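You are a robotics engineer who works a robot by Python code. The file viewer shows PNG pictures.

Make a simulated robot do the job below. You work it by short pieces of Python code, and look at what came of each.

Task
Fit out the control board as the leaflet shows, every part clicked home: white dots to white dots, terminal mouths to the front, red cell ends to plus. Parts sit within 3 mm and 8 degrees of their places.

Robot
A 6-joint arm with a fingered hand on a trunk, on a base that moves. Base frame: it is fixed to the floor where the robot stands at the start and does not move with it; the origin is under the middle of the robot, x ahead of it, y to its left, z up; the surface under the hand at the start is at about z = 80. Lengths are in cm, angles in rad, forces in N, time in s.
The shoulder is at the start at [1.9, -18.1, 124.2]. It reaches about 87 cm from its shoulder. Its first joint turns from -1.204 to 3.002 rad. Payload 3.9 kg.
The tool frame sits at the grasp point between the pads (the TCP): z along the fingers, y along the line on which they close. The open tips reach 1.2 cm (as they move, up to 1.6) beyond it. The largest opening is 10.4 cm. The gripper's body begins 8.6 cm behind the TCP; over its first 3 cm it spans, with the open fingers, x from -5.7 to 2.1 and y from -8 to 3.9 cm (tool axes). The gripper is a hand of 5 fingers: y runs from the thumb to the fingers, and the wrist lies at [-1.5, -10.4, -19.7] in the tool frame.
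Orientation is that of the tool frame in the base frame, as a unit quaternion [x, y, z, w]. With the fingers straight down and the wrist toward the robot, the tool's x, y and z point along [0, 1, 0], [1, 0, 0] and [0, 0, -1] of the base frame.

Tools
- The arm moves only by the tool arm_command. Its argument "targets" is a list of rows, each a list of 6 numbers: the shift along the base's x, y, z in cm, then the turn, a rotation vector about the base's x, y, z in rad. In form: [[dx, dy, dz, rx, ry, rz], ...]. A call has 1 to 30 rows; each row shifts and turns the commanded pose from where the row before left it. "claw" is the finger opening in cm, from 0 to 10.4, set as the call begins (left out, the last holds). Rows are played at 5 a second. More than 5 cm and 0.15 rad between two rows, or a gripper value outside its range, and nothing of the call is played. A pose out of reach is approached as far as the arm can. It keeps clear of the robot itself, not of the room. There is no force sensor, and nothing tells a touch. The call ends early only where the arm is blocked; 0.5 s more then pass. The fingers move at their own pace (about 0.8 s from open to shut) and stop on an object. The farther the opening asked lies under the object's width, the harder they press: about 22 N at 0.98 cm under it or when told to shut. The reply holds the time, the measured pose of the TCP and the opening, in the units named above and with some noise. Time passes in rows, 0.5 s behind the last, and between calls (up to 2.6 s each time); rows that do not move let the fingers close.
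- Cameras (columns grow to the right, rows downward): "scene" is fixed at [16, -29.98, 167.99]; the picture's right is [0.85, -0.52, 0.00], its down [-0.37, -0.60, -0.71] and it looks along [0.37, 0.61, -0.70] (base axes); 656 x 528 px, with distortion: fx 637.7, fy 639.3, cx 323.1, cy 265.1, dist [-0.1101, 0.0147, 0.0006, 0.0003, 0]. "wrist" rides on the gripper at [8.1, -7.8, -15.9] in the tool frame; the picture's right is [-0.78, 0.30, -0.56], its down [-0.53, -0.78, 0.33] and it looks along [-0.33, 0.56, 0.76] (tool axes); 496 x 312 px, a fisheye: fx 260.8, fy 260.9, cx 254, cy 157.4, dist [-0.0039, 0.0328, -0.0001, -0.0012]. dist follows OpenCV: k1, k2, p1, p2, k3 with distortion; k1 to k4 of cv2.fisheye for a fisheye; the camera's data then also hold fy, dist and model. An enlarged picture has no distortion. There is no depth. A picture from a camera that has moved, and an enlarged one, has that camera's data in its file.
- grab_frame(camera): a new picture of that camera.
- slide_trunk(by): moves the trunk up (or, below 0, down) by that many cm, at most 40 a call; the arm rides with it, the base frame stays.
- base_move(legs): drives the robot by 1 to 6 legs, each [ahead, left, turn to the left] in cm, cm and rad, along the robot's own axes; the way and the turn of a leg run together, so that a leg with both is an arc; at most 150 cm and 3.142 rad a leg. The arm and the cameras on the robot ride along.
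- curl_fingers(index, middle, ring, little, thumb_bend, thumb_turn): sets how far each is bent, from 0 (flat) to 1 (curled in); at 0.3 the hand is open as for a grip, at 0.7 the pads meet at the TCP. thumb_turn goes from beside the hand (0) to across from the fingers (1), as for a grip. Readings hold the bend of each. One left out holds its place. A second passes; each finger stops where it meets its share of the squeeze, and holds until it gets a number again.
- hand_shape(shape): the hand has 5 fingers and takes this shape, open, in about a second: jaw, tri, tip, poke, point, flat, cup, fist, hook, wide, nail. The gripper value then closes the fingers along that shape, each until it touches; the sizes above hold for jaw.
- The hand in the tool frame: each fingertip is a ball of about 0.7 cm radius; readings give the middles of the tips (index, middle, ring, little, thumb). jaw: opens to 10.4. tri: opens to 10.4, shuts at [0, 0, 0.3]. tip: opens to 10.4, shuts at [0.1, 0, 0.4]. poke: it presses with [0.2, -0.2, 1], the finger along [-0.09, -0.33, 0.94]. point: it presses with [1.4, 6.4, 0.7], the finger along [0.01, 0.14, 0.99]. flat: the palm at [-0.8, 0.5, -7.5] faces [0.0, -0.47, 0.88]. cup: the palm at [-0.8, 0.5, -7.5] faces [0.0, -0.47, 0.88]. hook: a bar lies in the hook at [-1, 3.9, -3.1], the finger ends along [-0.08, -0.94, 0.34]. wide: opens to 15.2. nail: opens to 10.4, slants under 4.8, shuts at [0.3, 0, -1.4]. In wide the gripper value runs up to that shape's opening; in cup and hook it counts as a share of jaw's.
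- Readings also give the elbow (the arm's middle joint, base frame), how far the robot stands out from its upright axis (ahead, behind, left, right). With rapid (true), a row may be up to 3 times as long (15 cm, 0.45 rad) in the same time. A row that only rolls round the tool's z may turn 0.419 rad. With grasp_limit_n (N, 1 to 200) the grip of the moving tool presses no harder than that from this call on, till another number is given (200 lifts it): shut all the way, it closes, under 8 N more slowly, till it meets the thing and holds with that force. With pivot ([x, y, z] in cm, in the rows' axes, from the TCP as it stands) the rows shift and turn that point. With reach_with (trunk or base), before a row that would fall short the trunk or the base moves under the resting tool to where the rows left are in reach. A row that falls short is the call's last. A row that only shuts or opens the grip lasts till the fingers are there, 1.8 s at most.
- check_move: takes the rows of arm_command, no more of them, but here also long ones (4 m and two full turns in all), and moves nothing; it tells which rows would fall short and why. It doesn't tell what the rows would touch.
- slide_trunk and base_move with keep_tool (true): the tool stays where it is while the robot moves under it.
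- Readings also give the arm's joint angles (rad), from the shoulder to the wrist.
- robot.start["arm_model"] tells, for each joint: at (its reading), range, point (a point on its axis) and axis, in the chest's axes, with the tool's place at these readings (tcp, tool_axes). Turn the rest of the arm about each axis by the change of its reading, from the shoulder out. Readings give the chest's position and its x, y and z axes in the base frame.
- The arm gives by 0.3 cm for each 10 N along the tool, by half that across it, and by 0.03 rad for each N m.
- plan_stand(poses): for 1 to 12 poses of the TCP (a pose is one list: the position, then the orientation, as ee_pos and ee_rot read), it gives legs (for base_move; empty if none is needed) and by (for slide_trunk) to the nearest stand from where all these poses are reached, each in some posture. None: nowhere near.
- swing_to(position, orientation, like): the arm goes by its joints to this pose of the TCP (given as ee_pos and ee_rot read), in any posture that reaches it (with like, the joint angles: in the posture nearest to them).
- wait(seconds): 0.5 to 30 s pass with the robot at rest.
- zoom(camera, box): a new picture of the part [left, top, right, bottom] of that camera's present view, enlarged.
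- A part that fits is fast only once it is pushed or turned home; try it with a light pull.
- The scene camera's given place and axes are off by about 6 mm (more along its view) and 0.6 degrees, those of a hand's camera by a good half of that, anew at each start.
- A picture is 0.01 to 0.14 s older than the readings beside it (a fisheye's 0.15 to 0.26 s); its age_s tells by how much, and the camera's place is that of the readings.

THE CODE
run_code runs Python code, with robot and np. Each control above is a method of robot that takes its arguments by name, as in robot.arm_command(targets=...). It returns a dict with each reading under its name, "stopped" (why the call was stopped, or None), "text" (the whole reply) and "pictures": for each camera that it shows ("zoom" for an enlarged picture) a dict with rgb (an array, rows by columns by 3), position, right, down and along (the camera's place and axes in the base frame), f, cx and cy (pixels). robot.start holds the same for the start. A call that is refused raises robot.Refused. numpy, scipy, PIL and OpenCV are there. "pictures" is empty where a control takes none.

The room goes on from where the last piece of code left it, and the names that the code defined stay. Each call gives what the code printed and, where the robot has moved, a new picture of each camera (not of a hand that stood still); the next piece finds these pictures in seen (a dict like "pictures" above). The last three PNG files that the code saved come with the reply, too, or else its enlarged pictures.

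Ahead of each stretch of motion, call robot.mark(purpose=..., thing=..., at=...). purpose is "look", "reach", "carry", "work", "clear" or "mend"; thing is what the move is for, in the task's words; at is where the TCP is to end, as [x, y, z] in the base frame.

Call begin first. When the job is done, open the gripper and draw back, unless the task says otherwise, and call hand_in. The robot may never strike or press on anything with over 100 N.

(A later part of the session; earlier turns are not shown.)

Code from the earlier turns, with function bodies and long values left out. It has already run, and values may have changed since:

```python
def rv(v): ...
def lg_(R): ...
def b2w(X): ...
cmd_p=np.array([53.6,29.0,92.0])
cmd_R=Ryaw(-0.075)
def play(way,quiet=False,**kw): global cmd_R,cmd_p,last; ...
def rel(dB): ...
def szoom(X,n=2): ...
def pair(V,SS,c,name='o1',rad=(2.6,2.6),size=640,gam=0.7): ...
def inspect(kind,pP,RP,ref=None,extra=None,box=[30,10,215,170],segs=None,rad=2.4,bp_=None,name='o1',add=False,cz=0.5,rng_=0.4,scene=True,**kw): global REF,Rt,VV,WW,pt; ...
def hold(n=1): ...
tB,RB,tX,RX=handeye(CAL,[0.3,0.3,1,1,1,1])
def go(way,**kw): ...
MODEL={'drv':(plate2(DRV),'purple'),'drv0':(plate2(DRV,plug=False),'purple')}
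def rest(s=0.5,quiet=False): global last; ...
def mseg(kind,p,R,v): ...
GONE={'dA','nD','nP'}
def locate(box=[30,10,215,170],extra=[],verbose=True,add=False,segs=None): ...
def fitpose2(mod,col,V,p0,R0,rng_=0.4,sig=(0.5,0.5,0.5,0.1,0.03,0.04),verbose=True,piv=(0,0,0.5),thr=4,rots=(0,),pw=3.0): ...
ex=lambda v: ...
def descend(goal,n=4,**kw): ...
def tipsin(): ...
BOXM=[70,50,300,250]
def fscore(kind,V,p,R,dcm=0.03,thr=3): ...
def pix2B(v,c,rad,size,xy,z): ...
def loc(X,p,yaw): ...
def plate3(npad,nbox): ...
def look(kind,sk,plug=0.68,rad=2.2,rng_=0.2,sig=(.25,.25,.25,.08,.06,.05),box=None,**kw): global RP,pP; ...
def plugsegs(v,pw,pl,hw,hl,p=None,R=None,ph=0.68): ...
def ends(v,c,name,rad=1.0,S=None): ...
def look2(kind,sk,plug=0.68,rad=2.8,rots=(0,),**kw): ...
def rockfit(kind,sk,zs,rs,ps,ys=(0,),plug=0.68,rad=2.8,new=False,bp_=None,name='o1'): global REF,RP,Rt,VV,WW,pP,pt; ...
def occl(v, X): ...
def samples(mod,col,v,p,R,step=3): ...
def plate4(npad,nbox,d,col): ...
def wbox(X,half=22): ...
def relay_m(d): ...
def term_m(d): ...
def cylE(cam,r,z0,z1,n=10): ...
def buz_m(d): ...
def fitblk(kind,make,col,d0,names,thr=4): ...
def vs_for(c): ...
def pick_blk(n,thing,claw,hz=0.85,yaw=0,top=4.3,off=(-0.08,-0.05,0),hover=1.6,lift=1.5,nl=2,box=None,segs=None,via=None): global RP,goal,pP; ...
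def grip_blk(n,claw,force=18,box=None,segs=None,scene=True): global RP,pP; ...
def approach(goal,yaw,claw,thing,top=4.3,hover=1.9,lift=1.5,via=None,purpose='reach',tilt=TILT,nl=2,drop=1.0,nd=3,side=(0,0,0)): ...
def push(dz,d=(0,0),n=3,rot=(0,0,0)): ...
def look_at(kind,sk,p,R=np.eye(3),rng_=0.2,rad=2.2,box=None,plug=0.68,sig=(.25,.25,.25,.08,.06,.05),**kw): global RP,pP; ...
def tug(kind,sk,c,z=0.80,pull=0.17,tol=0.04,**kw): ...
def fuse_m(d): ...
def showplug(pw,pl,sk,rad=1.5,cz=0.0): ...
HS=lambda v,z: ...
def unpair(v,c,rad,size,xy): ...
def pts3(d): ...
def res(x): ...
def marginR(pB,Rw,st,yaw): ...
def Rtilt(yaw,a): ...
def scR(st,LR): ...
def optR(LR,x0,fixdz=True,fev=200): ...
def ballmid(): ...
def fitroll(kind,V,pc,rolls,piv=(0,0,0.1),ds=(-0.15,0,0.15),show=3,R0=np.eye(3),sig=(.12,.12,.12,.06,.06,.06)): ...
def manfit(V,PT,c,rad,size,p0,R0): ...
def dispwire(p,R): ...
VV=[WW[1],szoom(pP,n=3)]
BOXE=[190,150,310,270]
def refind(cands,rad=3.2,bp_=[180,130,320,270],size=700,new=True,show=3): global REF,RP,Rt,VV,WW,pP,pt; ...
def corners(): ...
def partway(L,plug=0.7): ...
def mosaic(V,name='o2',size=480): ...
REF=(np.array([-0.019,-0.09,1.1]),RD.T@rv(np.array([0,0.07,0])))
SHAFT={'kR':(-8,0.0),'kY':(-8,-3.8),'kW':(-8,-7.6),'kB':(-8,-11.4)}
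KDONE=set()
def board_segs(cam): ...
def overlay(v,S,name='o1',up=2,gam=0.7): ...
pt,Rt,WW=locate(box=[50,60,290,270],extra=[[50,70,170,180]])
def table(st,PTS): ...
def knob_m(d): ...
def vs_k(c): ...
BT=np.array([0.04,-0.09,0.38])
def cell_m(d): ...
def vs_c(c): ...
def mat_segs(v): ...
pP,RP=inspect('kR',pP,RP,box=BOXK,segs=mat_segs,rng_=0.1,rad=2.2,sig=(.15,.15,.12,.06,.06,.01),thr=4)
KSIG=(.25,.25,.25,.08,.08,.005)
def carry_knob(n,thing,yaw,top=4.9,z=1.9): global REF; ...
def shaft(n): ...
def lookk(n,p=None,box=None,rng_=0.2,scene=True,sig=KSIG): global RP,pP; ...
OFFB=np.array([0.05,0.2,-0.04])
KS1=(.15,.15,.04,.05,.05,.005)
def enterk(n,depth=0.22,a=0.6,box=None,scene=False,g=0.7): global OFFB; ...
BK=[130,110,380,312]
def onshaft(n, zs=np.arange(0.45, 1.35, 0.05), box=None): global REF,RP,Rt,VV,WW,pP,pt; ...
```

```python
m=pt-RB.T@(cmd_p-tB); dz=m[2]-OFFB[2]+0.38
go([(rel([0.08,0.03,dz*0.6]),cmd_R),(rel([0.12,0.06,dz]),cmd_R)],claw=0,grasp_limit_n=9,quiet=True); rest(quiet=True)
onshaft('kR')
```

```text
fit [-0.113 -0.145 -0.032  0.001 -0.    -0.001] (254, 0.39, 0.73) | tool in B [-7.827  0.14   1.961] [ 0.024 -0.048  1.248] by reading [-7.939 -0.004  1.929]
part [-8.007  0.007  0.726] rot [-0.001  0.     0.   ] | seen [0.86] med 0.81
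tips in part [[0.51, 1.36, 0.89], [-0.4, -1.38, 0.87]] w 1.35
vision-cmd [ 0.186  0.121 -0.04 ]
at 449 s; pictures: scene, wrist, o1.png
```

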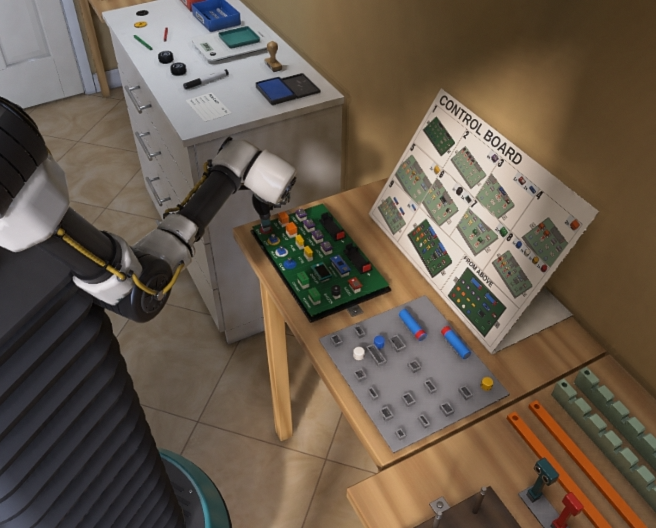

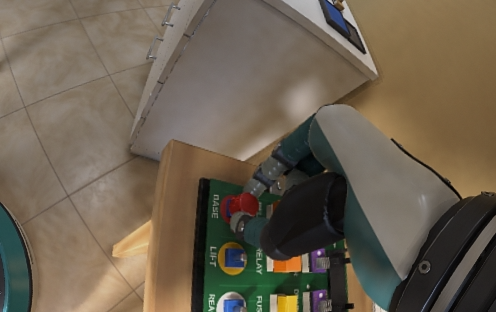

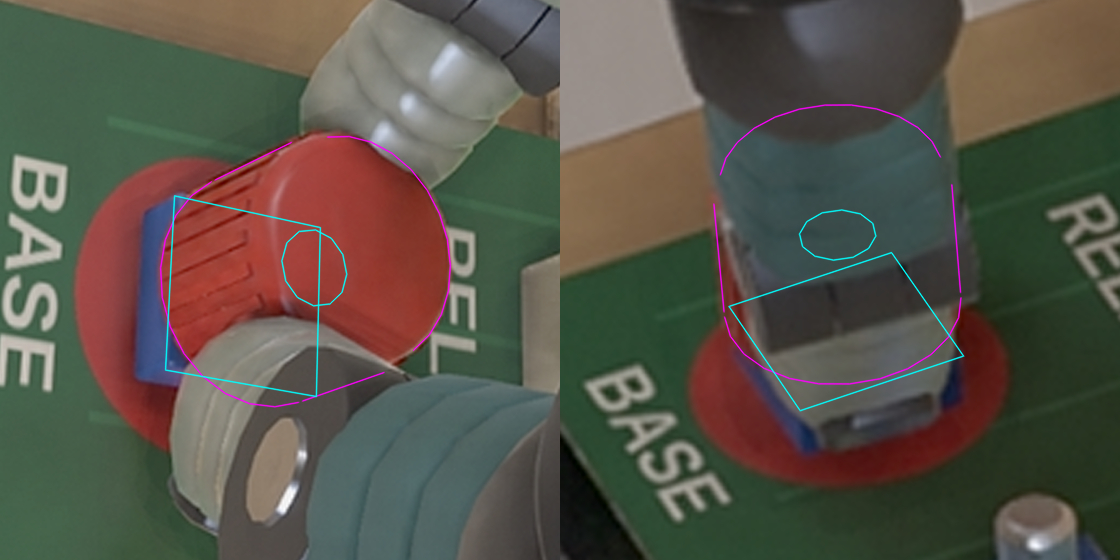

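```python
go([(rel([0,0,0.28]),cmd_R)],quiet=True); rest(quiet=True)
onshaft('kR')
```

```text
fit [-0.107 -0.118  0.069  0.    -0.    -0.001] (256, 0.32, 0.76) | tool in B [-7.824  0.134  2.03 ] [ 0.024 -0.049  1.247] by reading [-7.931  0.016  2.099]
part [-8.006  0.006  0.726] rot [-0.001  0.001  0.   ] | seen [0.84] med 0.85
tips in part [[0.51, 1.36, 0.96], [-0.39, -1.38, 0.94]] w 1.34
vision-cmd [ 0.189  0.115 -0.25 ]
at 450 s; pictures: scene, wrist, o1.png
```

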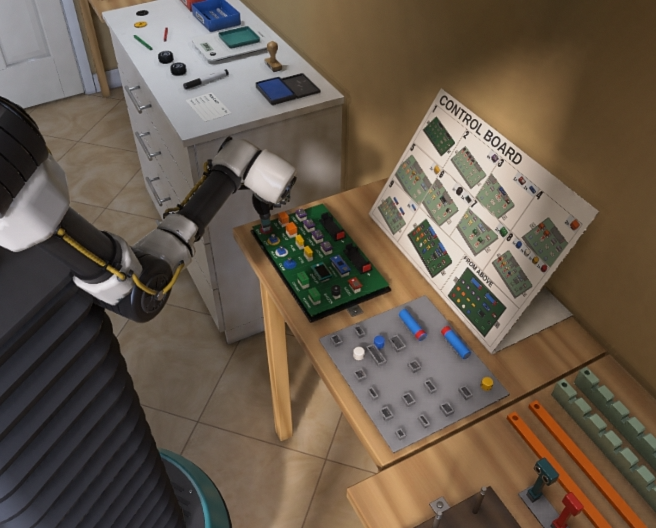

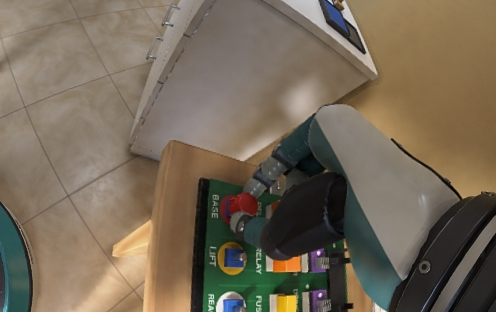

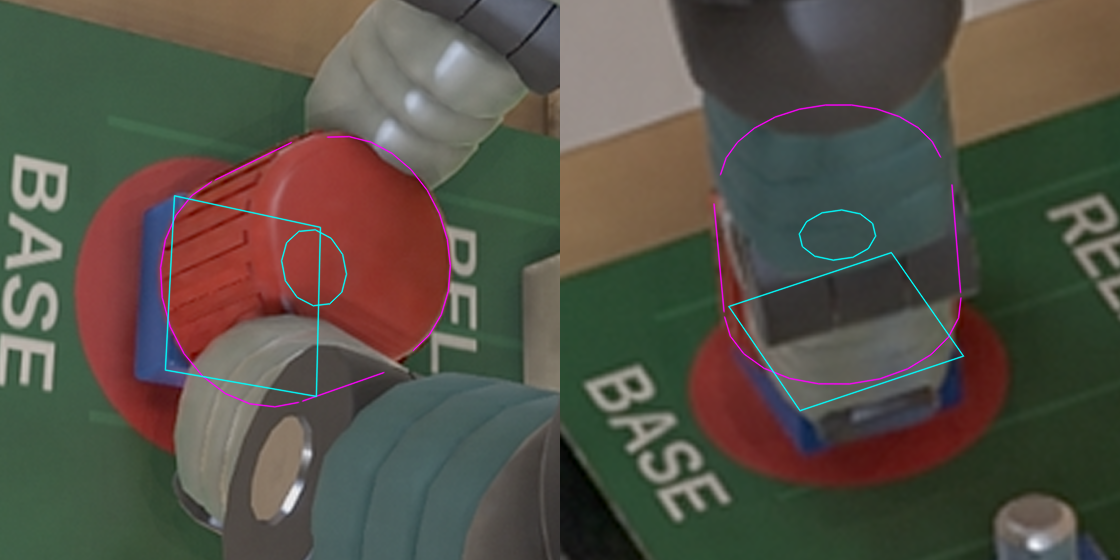

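```python
KDONE.add('kR'); PRE=1; OFFK=np.array([0.18,0.11,-0.035])
goal=pick_blk('kY','yellow knob',2.7,hz=0.9,yaw=-0.2,top=5.0,lift=1.7,off=(0.2,0.05,0.2),box=[40,60,300,300])
```

```text
t 456.1 ee [69.94  7.66 83.71] ee-cmd [-0.011 -0.246  0.047] [0.001 0.002 0.   ] w 2.65 tips [0.03, 2.13, 0.43] [0.01, -2.22, 0.33]
fit [ 0.075  0.019  0.11   0.001  0.001 -0.002] (557, 0.22, 0.92) | tool in B [  9.042 -51.587   1.917] [-0.004 -0.034 -0.197] by reading [  9.117 -51.568   2.027]
part [  8.885 -51.383  -1.053] rot [ 0.003  0.006 -0.   ] | seen [0.79, 1.0] med 0.51
in tool [ 0.171 -0.295  2.962] [0.007 0.04  0.197]
tips in part [[2.25, -0.59, 2.63], [-2.02, 0.25, 2.55]] w 2.65
vision-cmd [-0.068 -0.265 -0.063]
at 456 s; pictures: scene, wrist, o1.png
```

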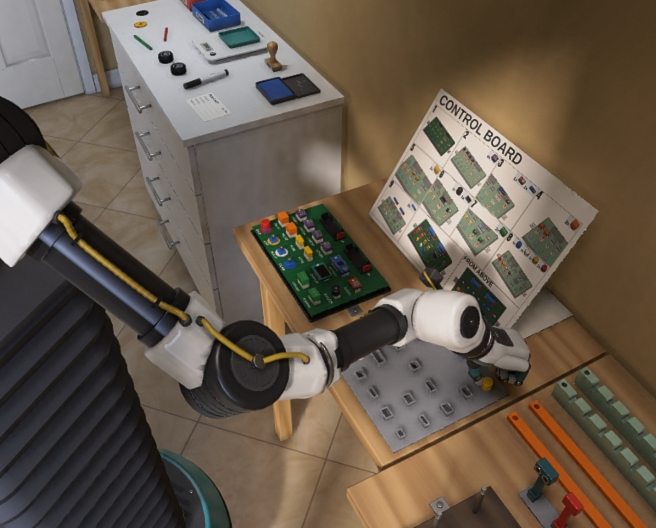

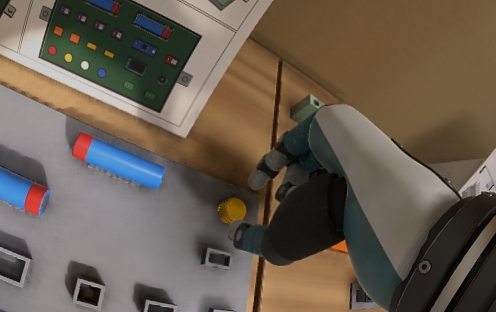

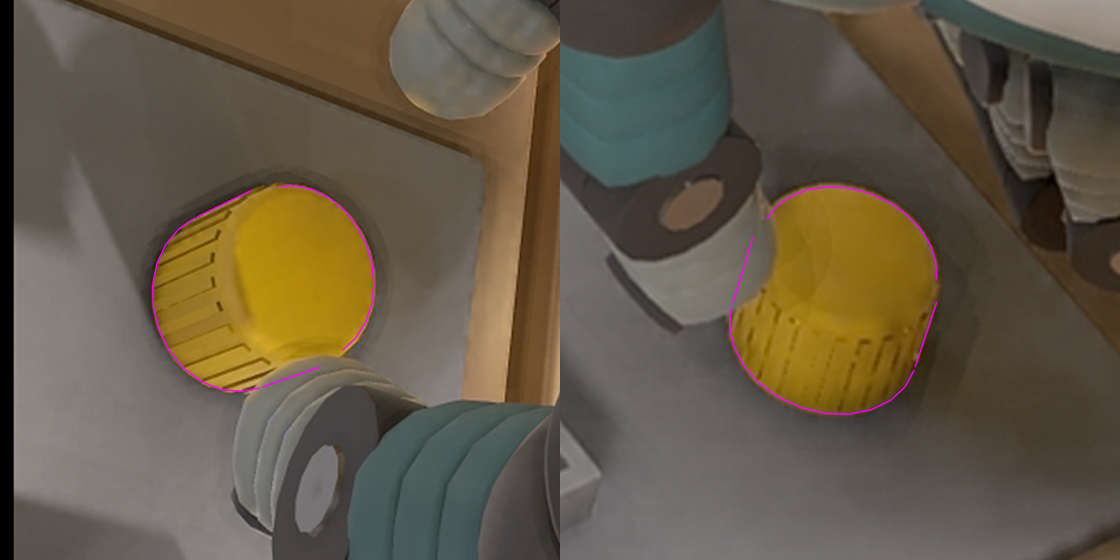

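```python
def grip_knob(n,claw=2.7,force=6,box=None,hz=0.9,corr=(0,0,0)):
    global pP,RP,goal
    goal=pP+[0,0,hz]-Rt@BT+np.array(corr); p=pP.copy()
    descend(goal,n=4,claw=claw,quiet=True)
    play(hold(1),claw=0,grasp_limit_n=force,quiet=True); rest(); GONE.add(n)
    pP,RP=inspect(n,p,np.eye(3),box=box or BOXM,segs=mat_segs,rng_=0.1,rad=2.2,sig=(.15,.15,.06,.06,.06,.005),thr=4,bp_=BOXE); tipsin(); print('vision-cmd',pt-RB.T@(cmd_p-tB))
BT=np.array([0.02,-0.13,0.38])
grip_knob('kY',box=[40,60,300,300],corr=(0,-0.04,0))
```

```text
t 459.4 ee [70.04  8.05 81.85] ee-cmd [ 0.126  0.019 -0.127] [0.001 0.002 0.   ] w 1.16 tips [0.01, 1.22, 0.34] [-0.01, -1.51, 0.35]
fit [ 0.278  0.167 -0.029  0.001  0.002 -0.003] (602, 0.22, 0.92) | tool in B [  8.91  -51.339   0.196] [-0.004 -0.035 -0.197] by reading [  9.188 -51.172   0.167]
part [  8.824 -51.392  -1.038] rot [ 0.003 -0.001 -0.   ] | seen [0.95, 0.85] med 0.5
in tool [-0.068 -0.117  1.231] [0.008 0.034 0.197]
tips in part [[1.3, -0.18, 0.94], [-1.38, 0.34, 0.83]] w 1.16
vision-cmd [-0.153 -0.139 -0.098]
at 459 s; pictures: scene, wrist, o1.png
```

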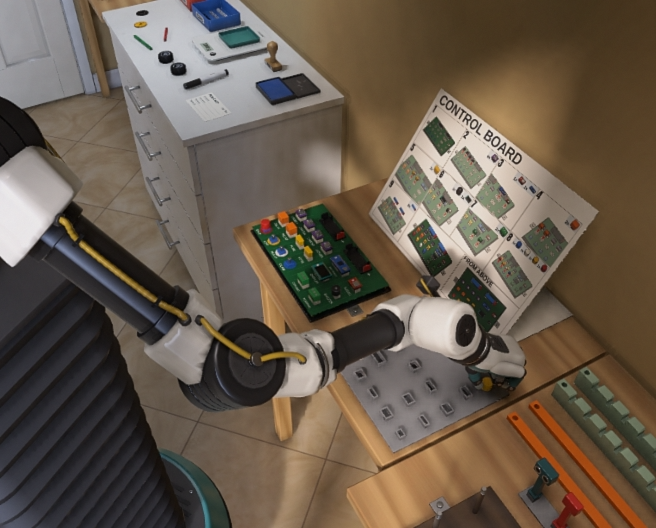

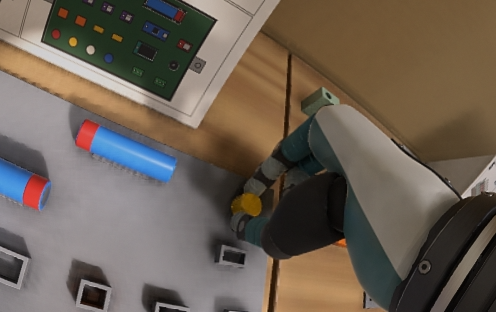

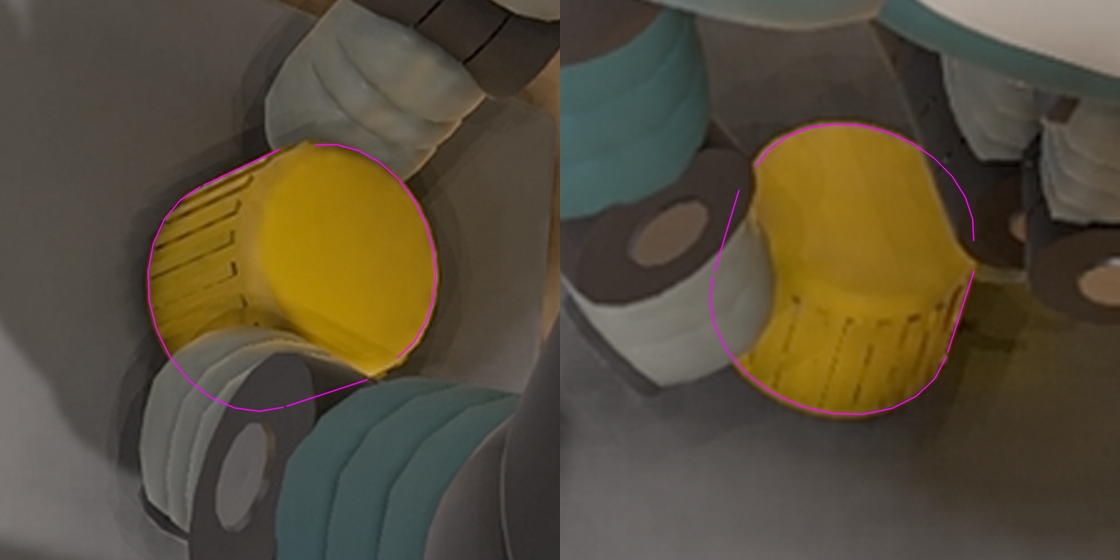

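```python
_bs=board_segs
def board_segs(cam):
    S=list(_bs(cam))
    for n in KDONE: S+=list(mseg(n,np.array([*SHAFT[n],0.72]),np.eye(3),{'position':np.array(cam)}))
    return np.array(S)
OFFB=OFFK.copy()
carry_knob('kY','yellow knob',1.2,top=5.0)
lookk('kY',box=BK,scene=False,rng_=0.1,sig=KS1)
```

```text
t 464.3 ee [56.36 56.58 84.94] ee-cmd [ 0.043 -0.023  0.071] [-0.001 -0.007 -0.002] w 1.16 tips [0.01, 1.22, 0.34] [-0.01, -1.51, 0.35]
fit [-0.217 -0.059  0.151 -0.001 -0.    -0.   ] (219, 0.37, 0.85) | tool in B [-7.96  -3.774  3.089] [ 0.014 -0.039  1.198] by reading [-8.176 -3.834  3.239]
part [-7.916 -3.886  1.859] rot [ 0.005 -0.002 -0.002] | seen [0.97] med 0.45
in tool [-0.069 -0.134  1.227] [-0.011  0.034 -1.2  ]
tips in part [[0.4, 1.27, 0.93], [-0.57, -1.28, 0.83]] w 1.16
vision-cmd [ 0.261  0.04  -0.08 ]
at 464 s; pictures: scene, wrist, o1.png
```

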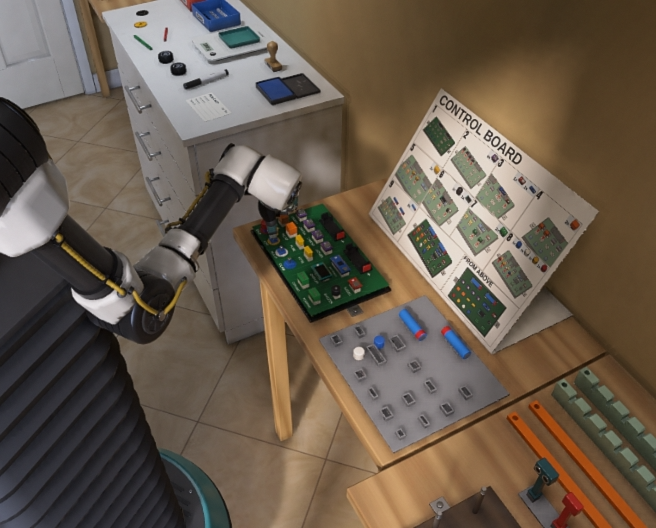

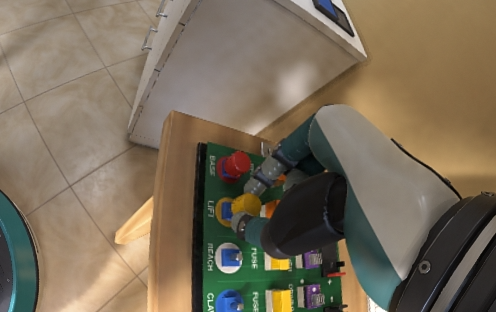

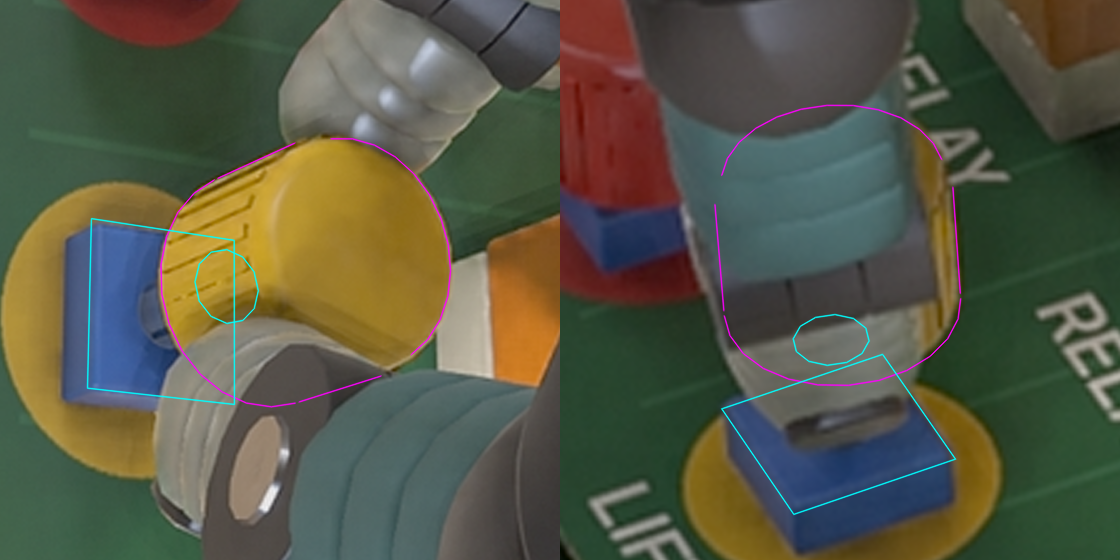

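```python
enterk('kY',box=BK,a=0.7,depth=0.28)
```

```text
fit [-0.244 -0.048  0.121 -0.001 -0.001  0.   ] (206, 0.34, 0.83) | tool in B [-8.001 -3.67   2.419] [ 0.014 -0.039  1.198] by reading [-8.245 -3.719  2.539]
part [-7.959 -3.782  1.193] rot [ 0.011  0.002 -0.002] | seen [0.93] med 0.49
in tool [-0.069 -0.135  1.222] [-0.004  0.034 -1.2  ]
tips in part [[0.4, 1.27, 0.92], [-0.57, -1.28, 0.83]] w 1.16
vision-cmd [ 0.277  0.075 -0.097]
OFFB [ 0.237  0.061 -0.066]
at 466 s; pictures: scene, wrist, o1.png
```

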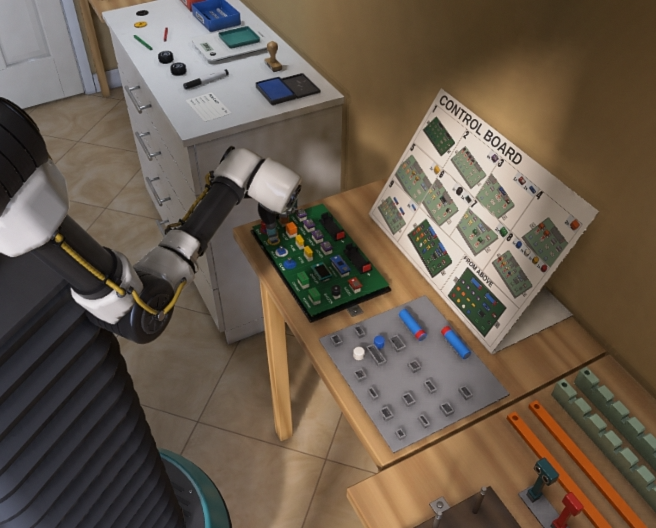

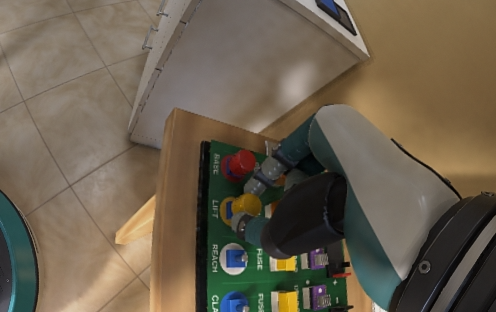

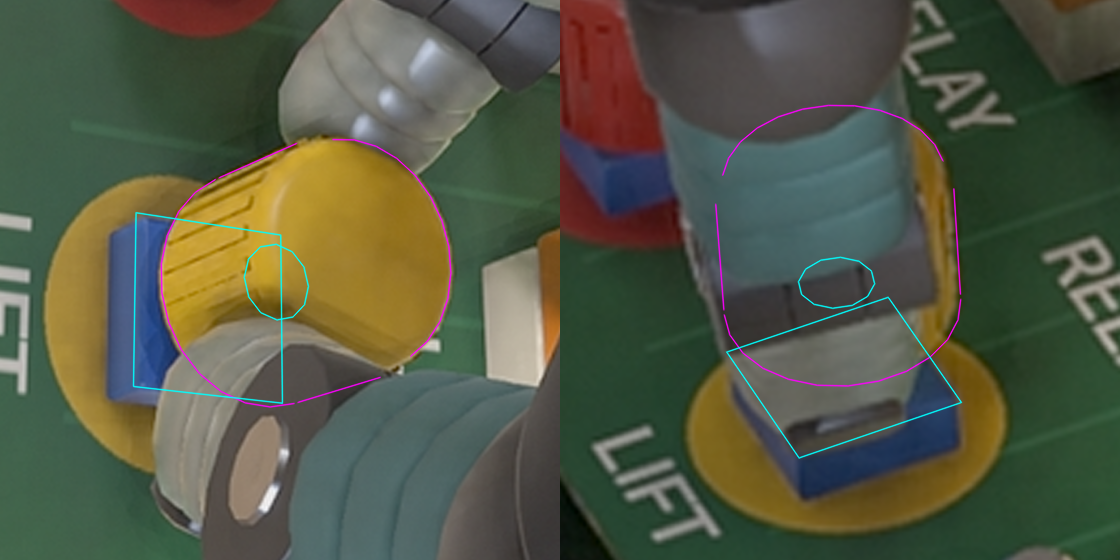

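```python
def pushk(n,thing,extra=0.66,S=9):
    c=SHAFT[n]; d=np.array([c[0]-pP[0]-0.02,c[1]-pP[1]-0.02]); dz=pP[2]-0.72+extra+(OFFB[2]-(pt-RB.T@(cmd_p-tB))[2])*0
    robot.mark(purpose='work',thing=thing,at=b2w(pt-[0,0,pP[2]-0.72]).round(1).tolist())
    go([(rel([*(d*0.7),-dz*0.25]),cmd_R),(rel([*d,-dz*0.62]),cmd_R),(rel([*d,-dz]),cmd_R)],claw=0,grasp_limit_n=S,quiet=True); rest(quiet=True)
    onshaft(n)
def tugk(n,z0):
    m=pt-RB.T@(cmd_p-tB); give=z0-REF[0][2]; dz=m[2]-OFFB[2]+give+0.27
    go([(rel([0.01,0.01,dz*0.6]),cmd_R),(rel([0.02,0.02,dz]),cmd_R)],quiet=True); rest(quiet=True)
    onshaft(n)
z0=REF[0][2]; pushk('kY','yellow knob')
```

```text
fit [-0.182 -0.055  0.109 -0.002 -0.001  0.001] (189, 0.34, 0.78) | tool in B [-8.03  -3.701  1.71 ] [ 0.016 -0.04   1.197] by reading [-8.212 -3.757  1.819]
part [-7.999 -3.805  0.712] rot [0.003 0.001 0.   ] | seen [0.93] med 0.52
tips in part [[0.33, 1.22, 0.66], [-0.76, -1.25, 0.66]] w 1.12
vision-cmd [0.31  0.081 0.327]
at 467 s; pictures: scene, wrist, o1.png
```

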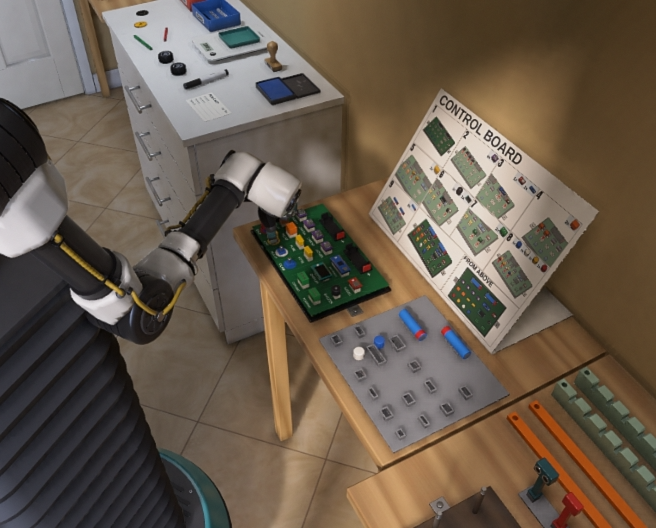

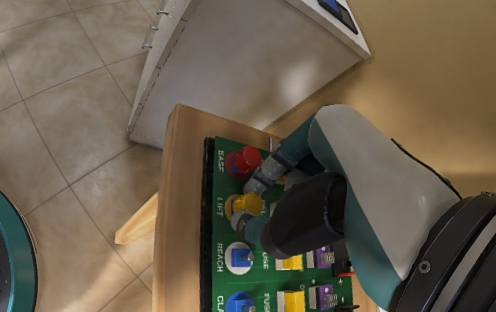

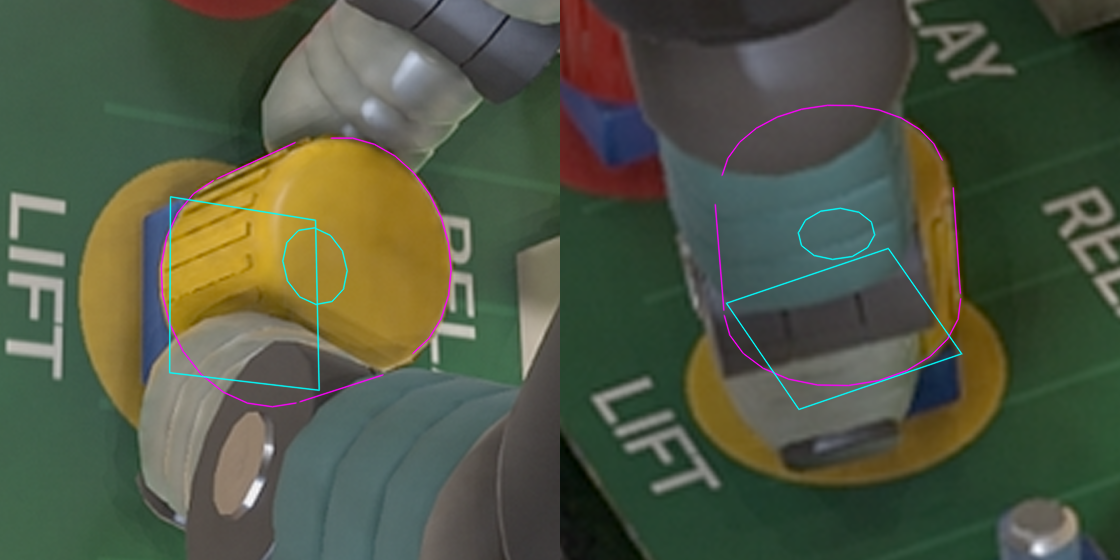

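```python
tugk('kY',z0)
```

```text
fit [-0.129 -0.024  0.177 -0.    -0.    -0.001] (189, 0.31, 0.8) | tool in B [-8.067 -3.691  2.023] [ 0.017 -0.032  1.196] by reading [-8.195 -3.715  2.199]
part [-7.996 -3.809  0.762] rot [ 0.002  0.001 -0.   ] | seen [0.8] med 0.51
tips in part [[0.31, 1.31, 0.89], [-0.64, -1.32, 0.9]] w 1.06
vision-cmd [ 0.253  0.071 -0.252]
at 469 s; pictures: scene, wrist, o1.png
```

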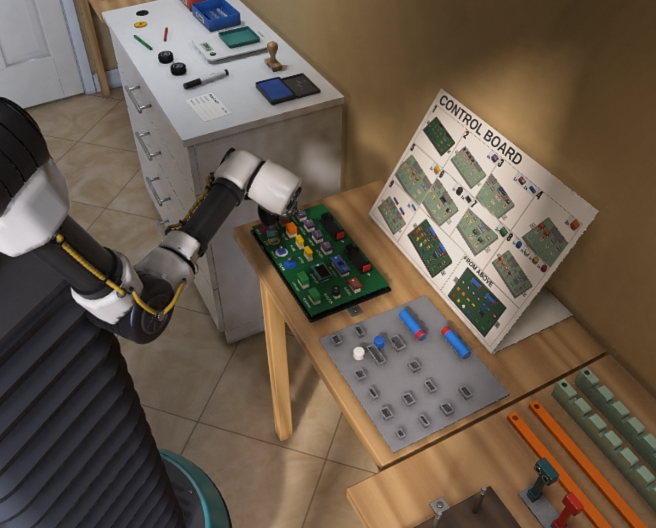

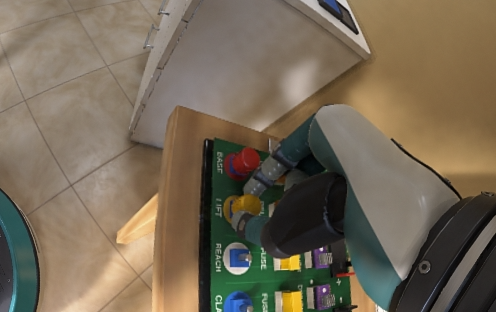

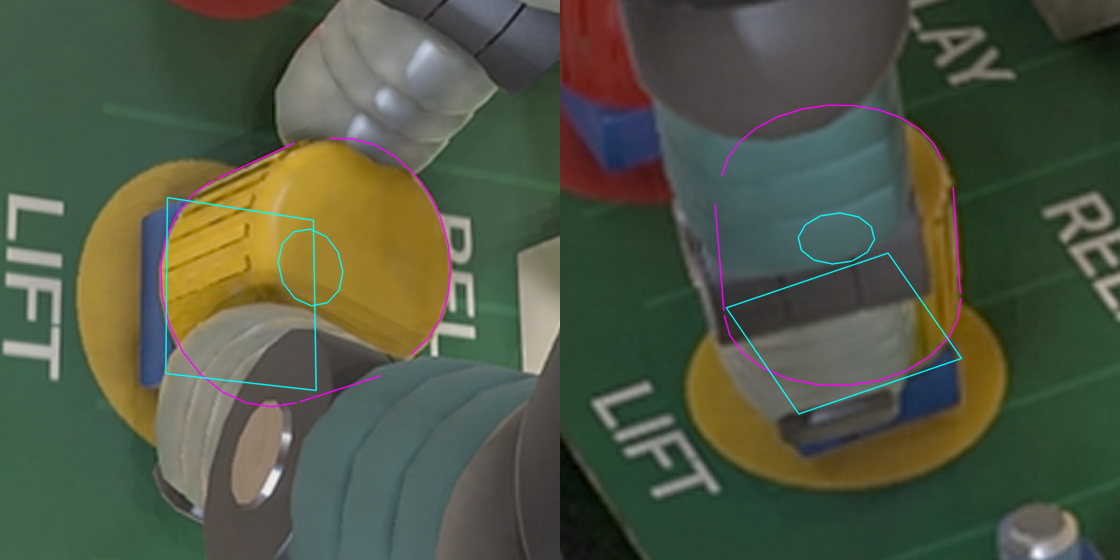

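```python
pt,Rt,WW=locate(box=BK,extra=[[205,140,285,235]])
sv=szoom([-8,-1.9,1.4],n=6)
for n in('kR','kY'):
    for V in([WW[1]],[sv]):
        p,R,SS=fitpose2(*MODEL[n],V,np.array([*SHAFT[n],0.73]),np.eye(3),rng_=0,sig=(.005,.005,.2,.003,.003,.003),thr=3)
V=[WW[1],sv]
pair(V,[[np.concatenate([mseg(n,np.array([*SHAFT[n],0.72]),np.eye(3),v) for n in('kR','kY')])] for v in V],[-8,-1.9,1.2],rad=(3.6,3.6),size=900)
```

```text
fit [-0.125 -0.025  0.172 -0.    -0.001 -0.001] (188, 0.31, 0.79) | tool in B [-8.07  -3.69   2.027] [ 0.017 -0.032  1.196] by reading [-8.195 -3.715  2.199]
part [-8.    -0.     0.697] rot [ 0.  0. -0.] | seen [0.41] med 0.84
part [-8.     0.     0.683] rot [ 0. -0. -0.] | seen [0.57] med 0.49
part [-7.999 -3.801  0.763] rot [0. 0. 0.] | seen [0.78] med 0.74
part [-8.    -3.8    0.704] rot [0. 0. 0.] | seen [0.67] med 0.33
at 469 s; pictures: o1.png
```

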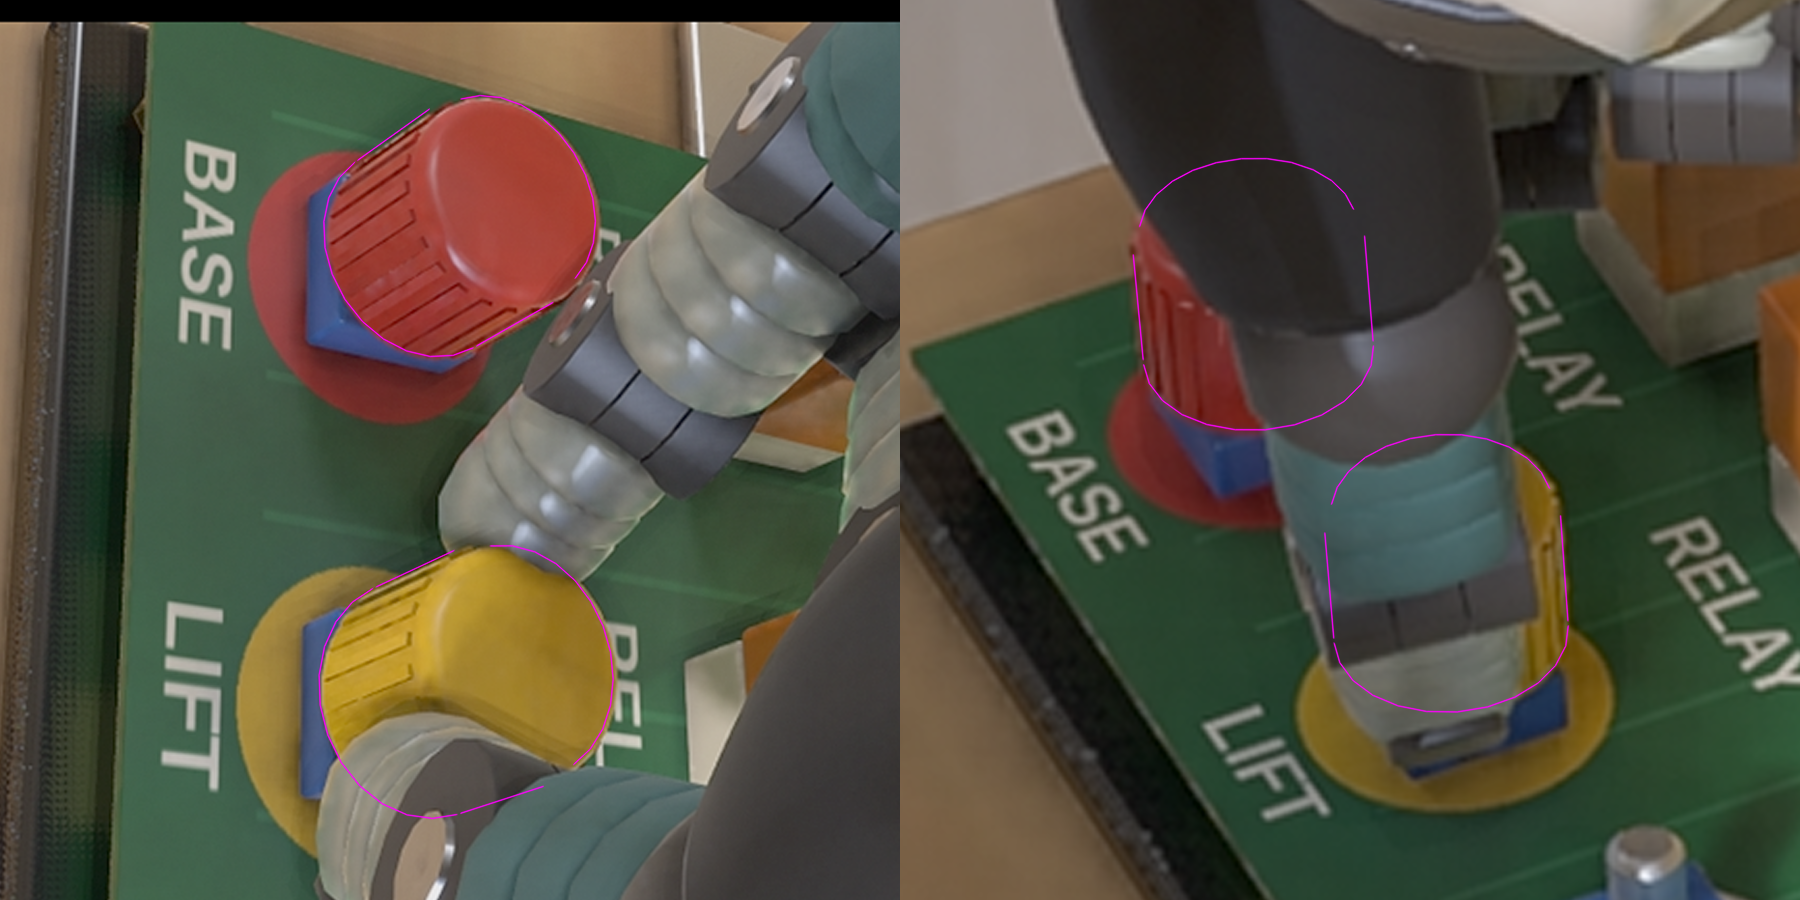

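```python
KDONE.add('kY'); OFFK=np.array([0.22,0.08,-0.06])
goal=pick_blk('kW','white knob',2.7,hz=0.9,yaw=1.2,top=5.0,lift=1.7,off=(0.05,0.05,0.2),box=[90,90,330,312])
sv=szoom([-8,-1.9,1.4],n=4)
for n in('kR','kY'): fitpose2(*MODEL[n],[sv],np.array([*SHAFT[n],0.72]),np.eye(3),rng_=0,sig=(.005,.005,.2,.003,.003,.003),thr=3)
```

```text
t 474.0 ee [55.53 24.44 83.59] ee-cmd [ 0.055  0.071 -0.082] [-0.003 -0.006 -0.002] w 2.79 tips [-0.02, 2.07, 0.42] [0.0, -2.07, 0.36]
fit [ 0.022  0.009 -0.151 -0.003 -0.001 -0.   ] (408, 0.25, 0.96) | tool in B [ -6.56  -35.953   2.049] [ 0.017 -0.035  1.198] by reading [ -6.538 -35.943   1.898]
part [ -6.651 -36.067  -1.057] rot [-0.005  0.     0.   ] | seen [0.71, 0.8] med 0.51
in tool [ 0.06  -0.253  3.098] [-0.022  0.039 -1.197]
tips in part [[0.87, 2.03, 2.77], [-0.66, -1.81, 2.66]] w 2.79
vision-cmd [0.028 0.065 0.069]
part [-8.     0.     0.711] rot [ 0. -0. -0.] | seen [0.92] med 0.67
part [-8.    -3.8    0.742] rot [-0. -0.  0.] | seen [0.89] med 0.69
at 474 s; pictures: scene, wrist, o1.png
```

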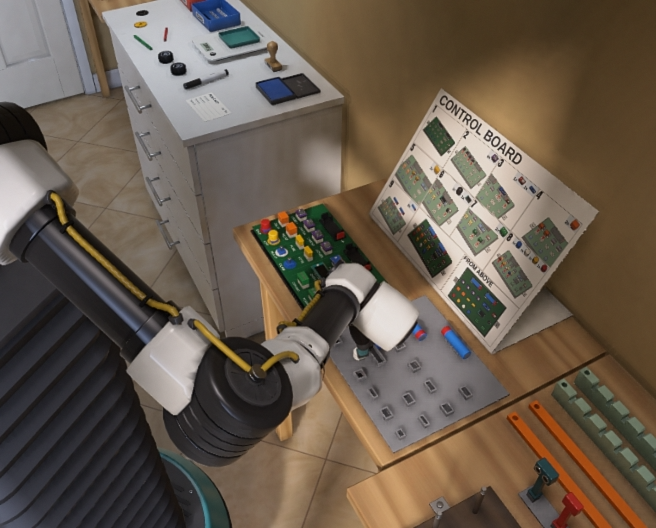

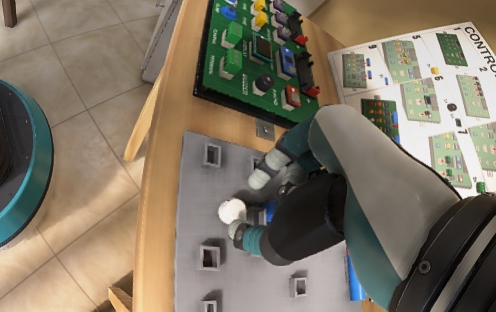

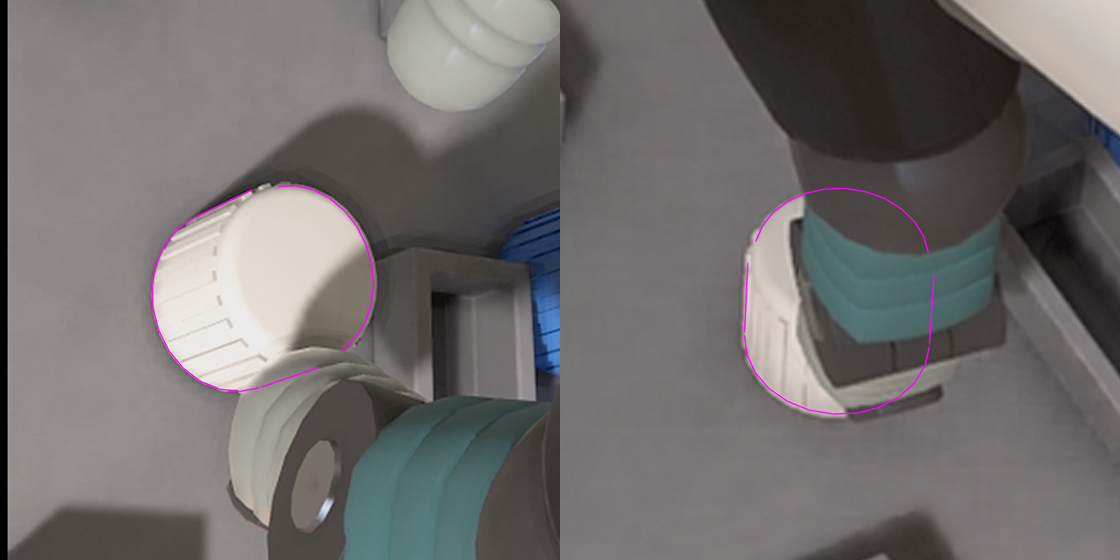

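```python
grip_knob('kW',box=[90,90,330,312],corr=(0,0,0.03))
```

```text
t 477.1 ee [55.39 24.38 81.91] ee-cmd [-0.051  0.02   0.03 ] [ 0.001 -0.005 -0.002] w 1.38 tips [-0.01, 1.3, 0.38] [0.05, -1.35, 0.3]
fit [ 0.002  0.01  -0.011 -0.002 -0.001 -0.   ] (401, 0.25, 0.97) | tool in B [ -6.675 -36.024   0.229] [ 0.021 -0.036  1.198] by reading [ -6.672 -36.014   0.218]
part [ -6.589 -36.034  -1.034] rot [ 0.003 -0.001 -0.   ] | seen [0.65, 0.83] med 0.45
in tool [-0.08  -0.028  1.263] [-0.019  0.034 -1.198]
tips in part [[0.4, 1.23, 0.93], [-0.62, -1.21, 0.91]] w 1.38
vision-cmd [-0.055  0.006  0.04 ]
at 477 s; pictures: scene, wrist, o1.png
```

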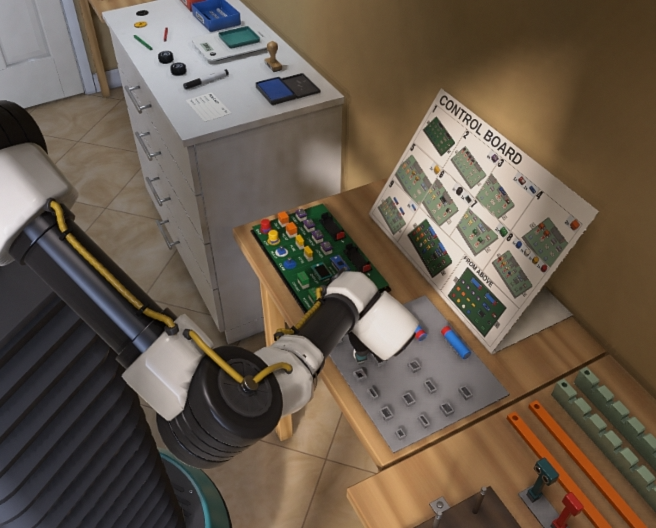

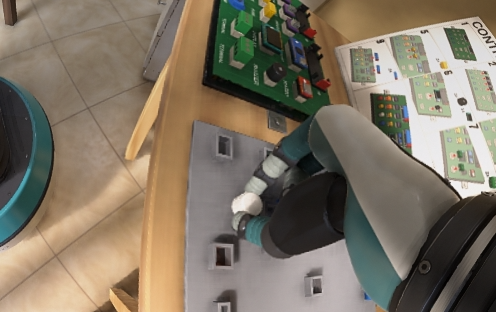

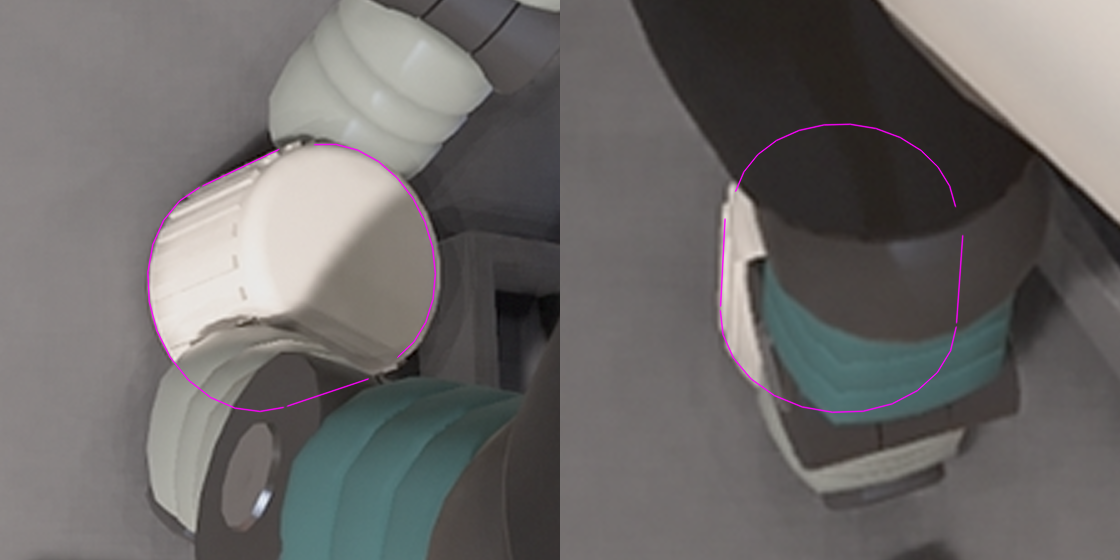

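```python
OFFB=np.array([0.2,0.1,-0.05])
carry_knob('kW','white knob',1.2,top=5.0)
lookk('kW',box=BK,scene=False,rng_=0.1,sig=KS1)
```

```text
t 482.0 ee [55.83 52.73 84.95] ee-cmd [-0.126 -0.017  0.037] [-0.001 -0.001 -0.004] w 1.38 tips [0.0, 1.34, 0.4] [0.16, -1.44, 0.27]
fit [-0.224 -0.088  0.104  0.    -0.    -0.001] (363, 0.29, 0.88) | tool in B [-8.186 -7.625  3.147] [ 0.017 -0.034  1.196] by reading [-8.41  -7.713  3.25 ]
part [-8.085 -7.603  1.888] rot [ 0.004  0.007 -0.004] | seen [0.78] med 0.37
in tool [-0.081  0.012  1.26 ] [-0.009  0.037 -1.2  ]
tips in part [[0.38, 1.24, 0.9], [-0.77, -1.29, 0.94]] w 1.38
vision-cmd [ 0.099  0.062 -0.067]
at 482 s; pictures: scene, wrist, o1.png
```

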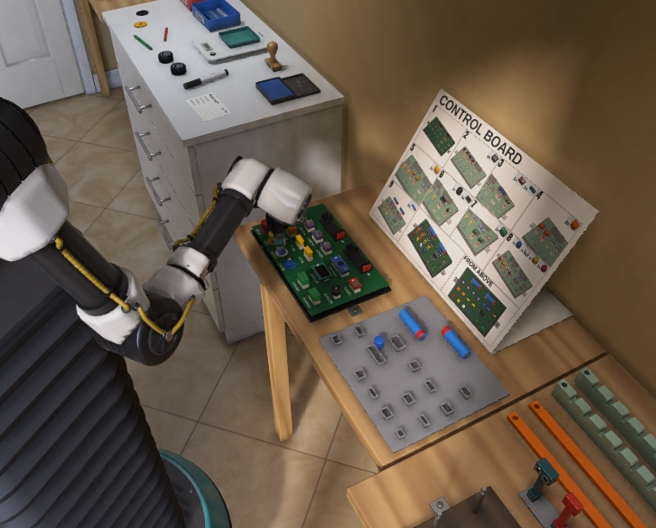

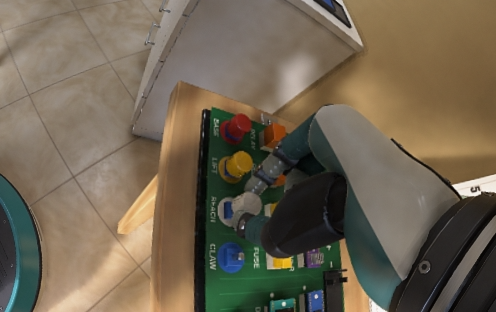

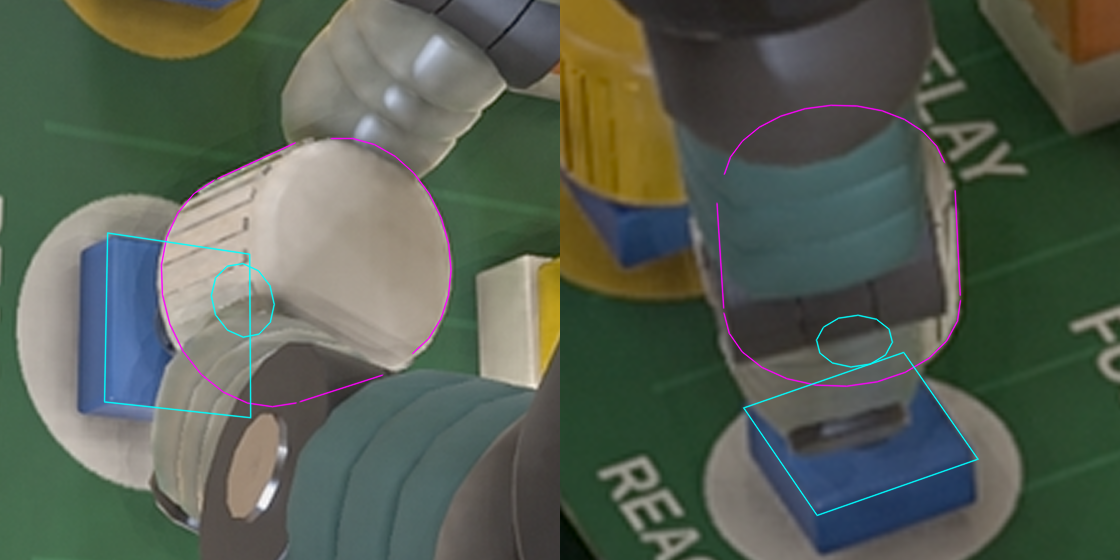

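```python
enterk('kW',box=BK,a=0.6,depth=0.28)
```

```text
fit [-0.073 -0.016  0.068  0.001 -0.    -0.001] (352, 0.3, 0.89) | tool in B [-8.111 -7.629  2.473] [ 0.011 -0.037  1.196] by reading [-8.184 -7.646  2.54 ]
part [-7.991 -7.608  1.218] rot [-0.     0.004 -0.004] | seen [0.7] med 0.34
in tool [-0.09   0.021  1.257] [-0.009  0.04  -1.2  ]
tips in part [[0.37, 1.24, 0.9], [-0.58, -1.38, 0.89]] w 1.3
vision-cmd [ 0.136  0.065 -0.065]
OFFB [ 0.139  0.077 -0.06 ]
at 483 s; pictures: scene, wrist, o1.png
```

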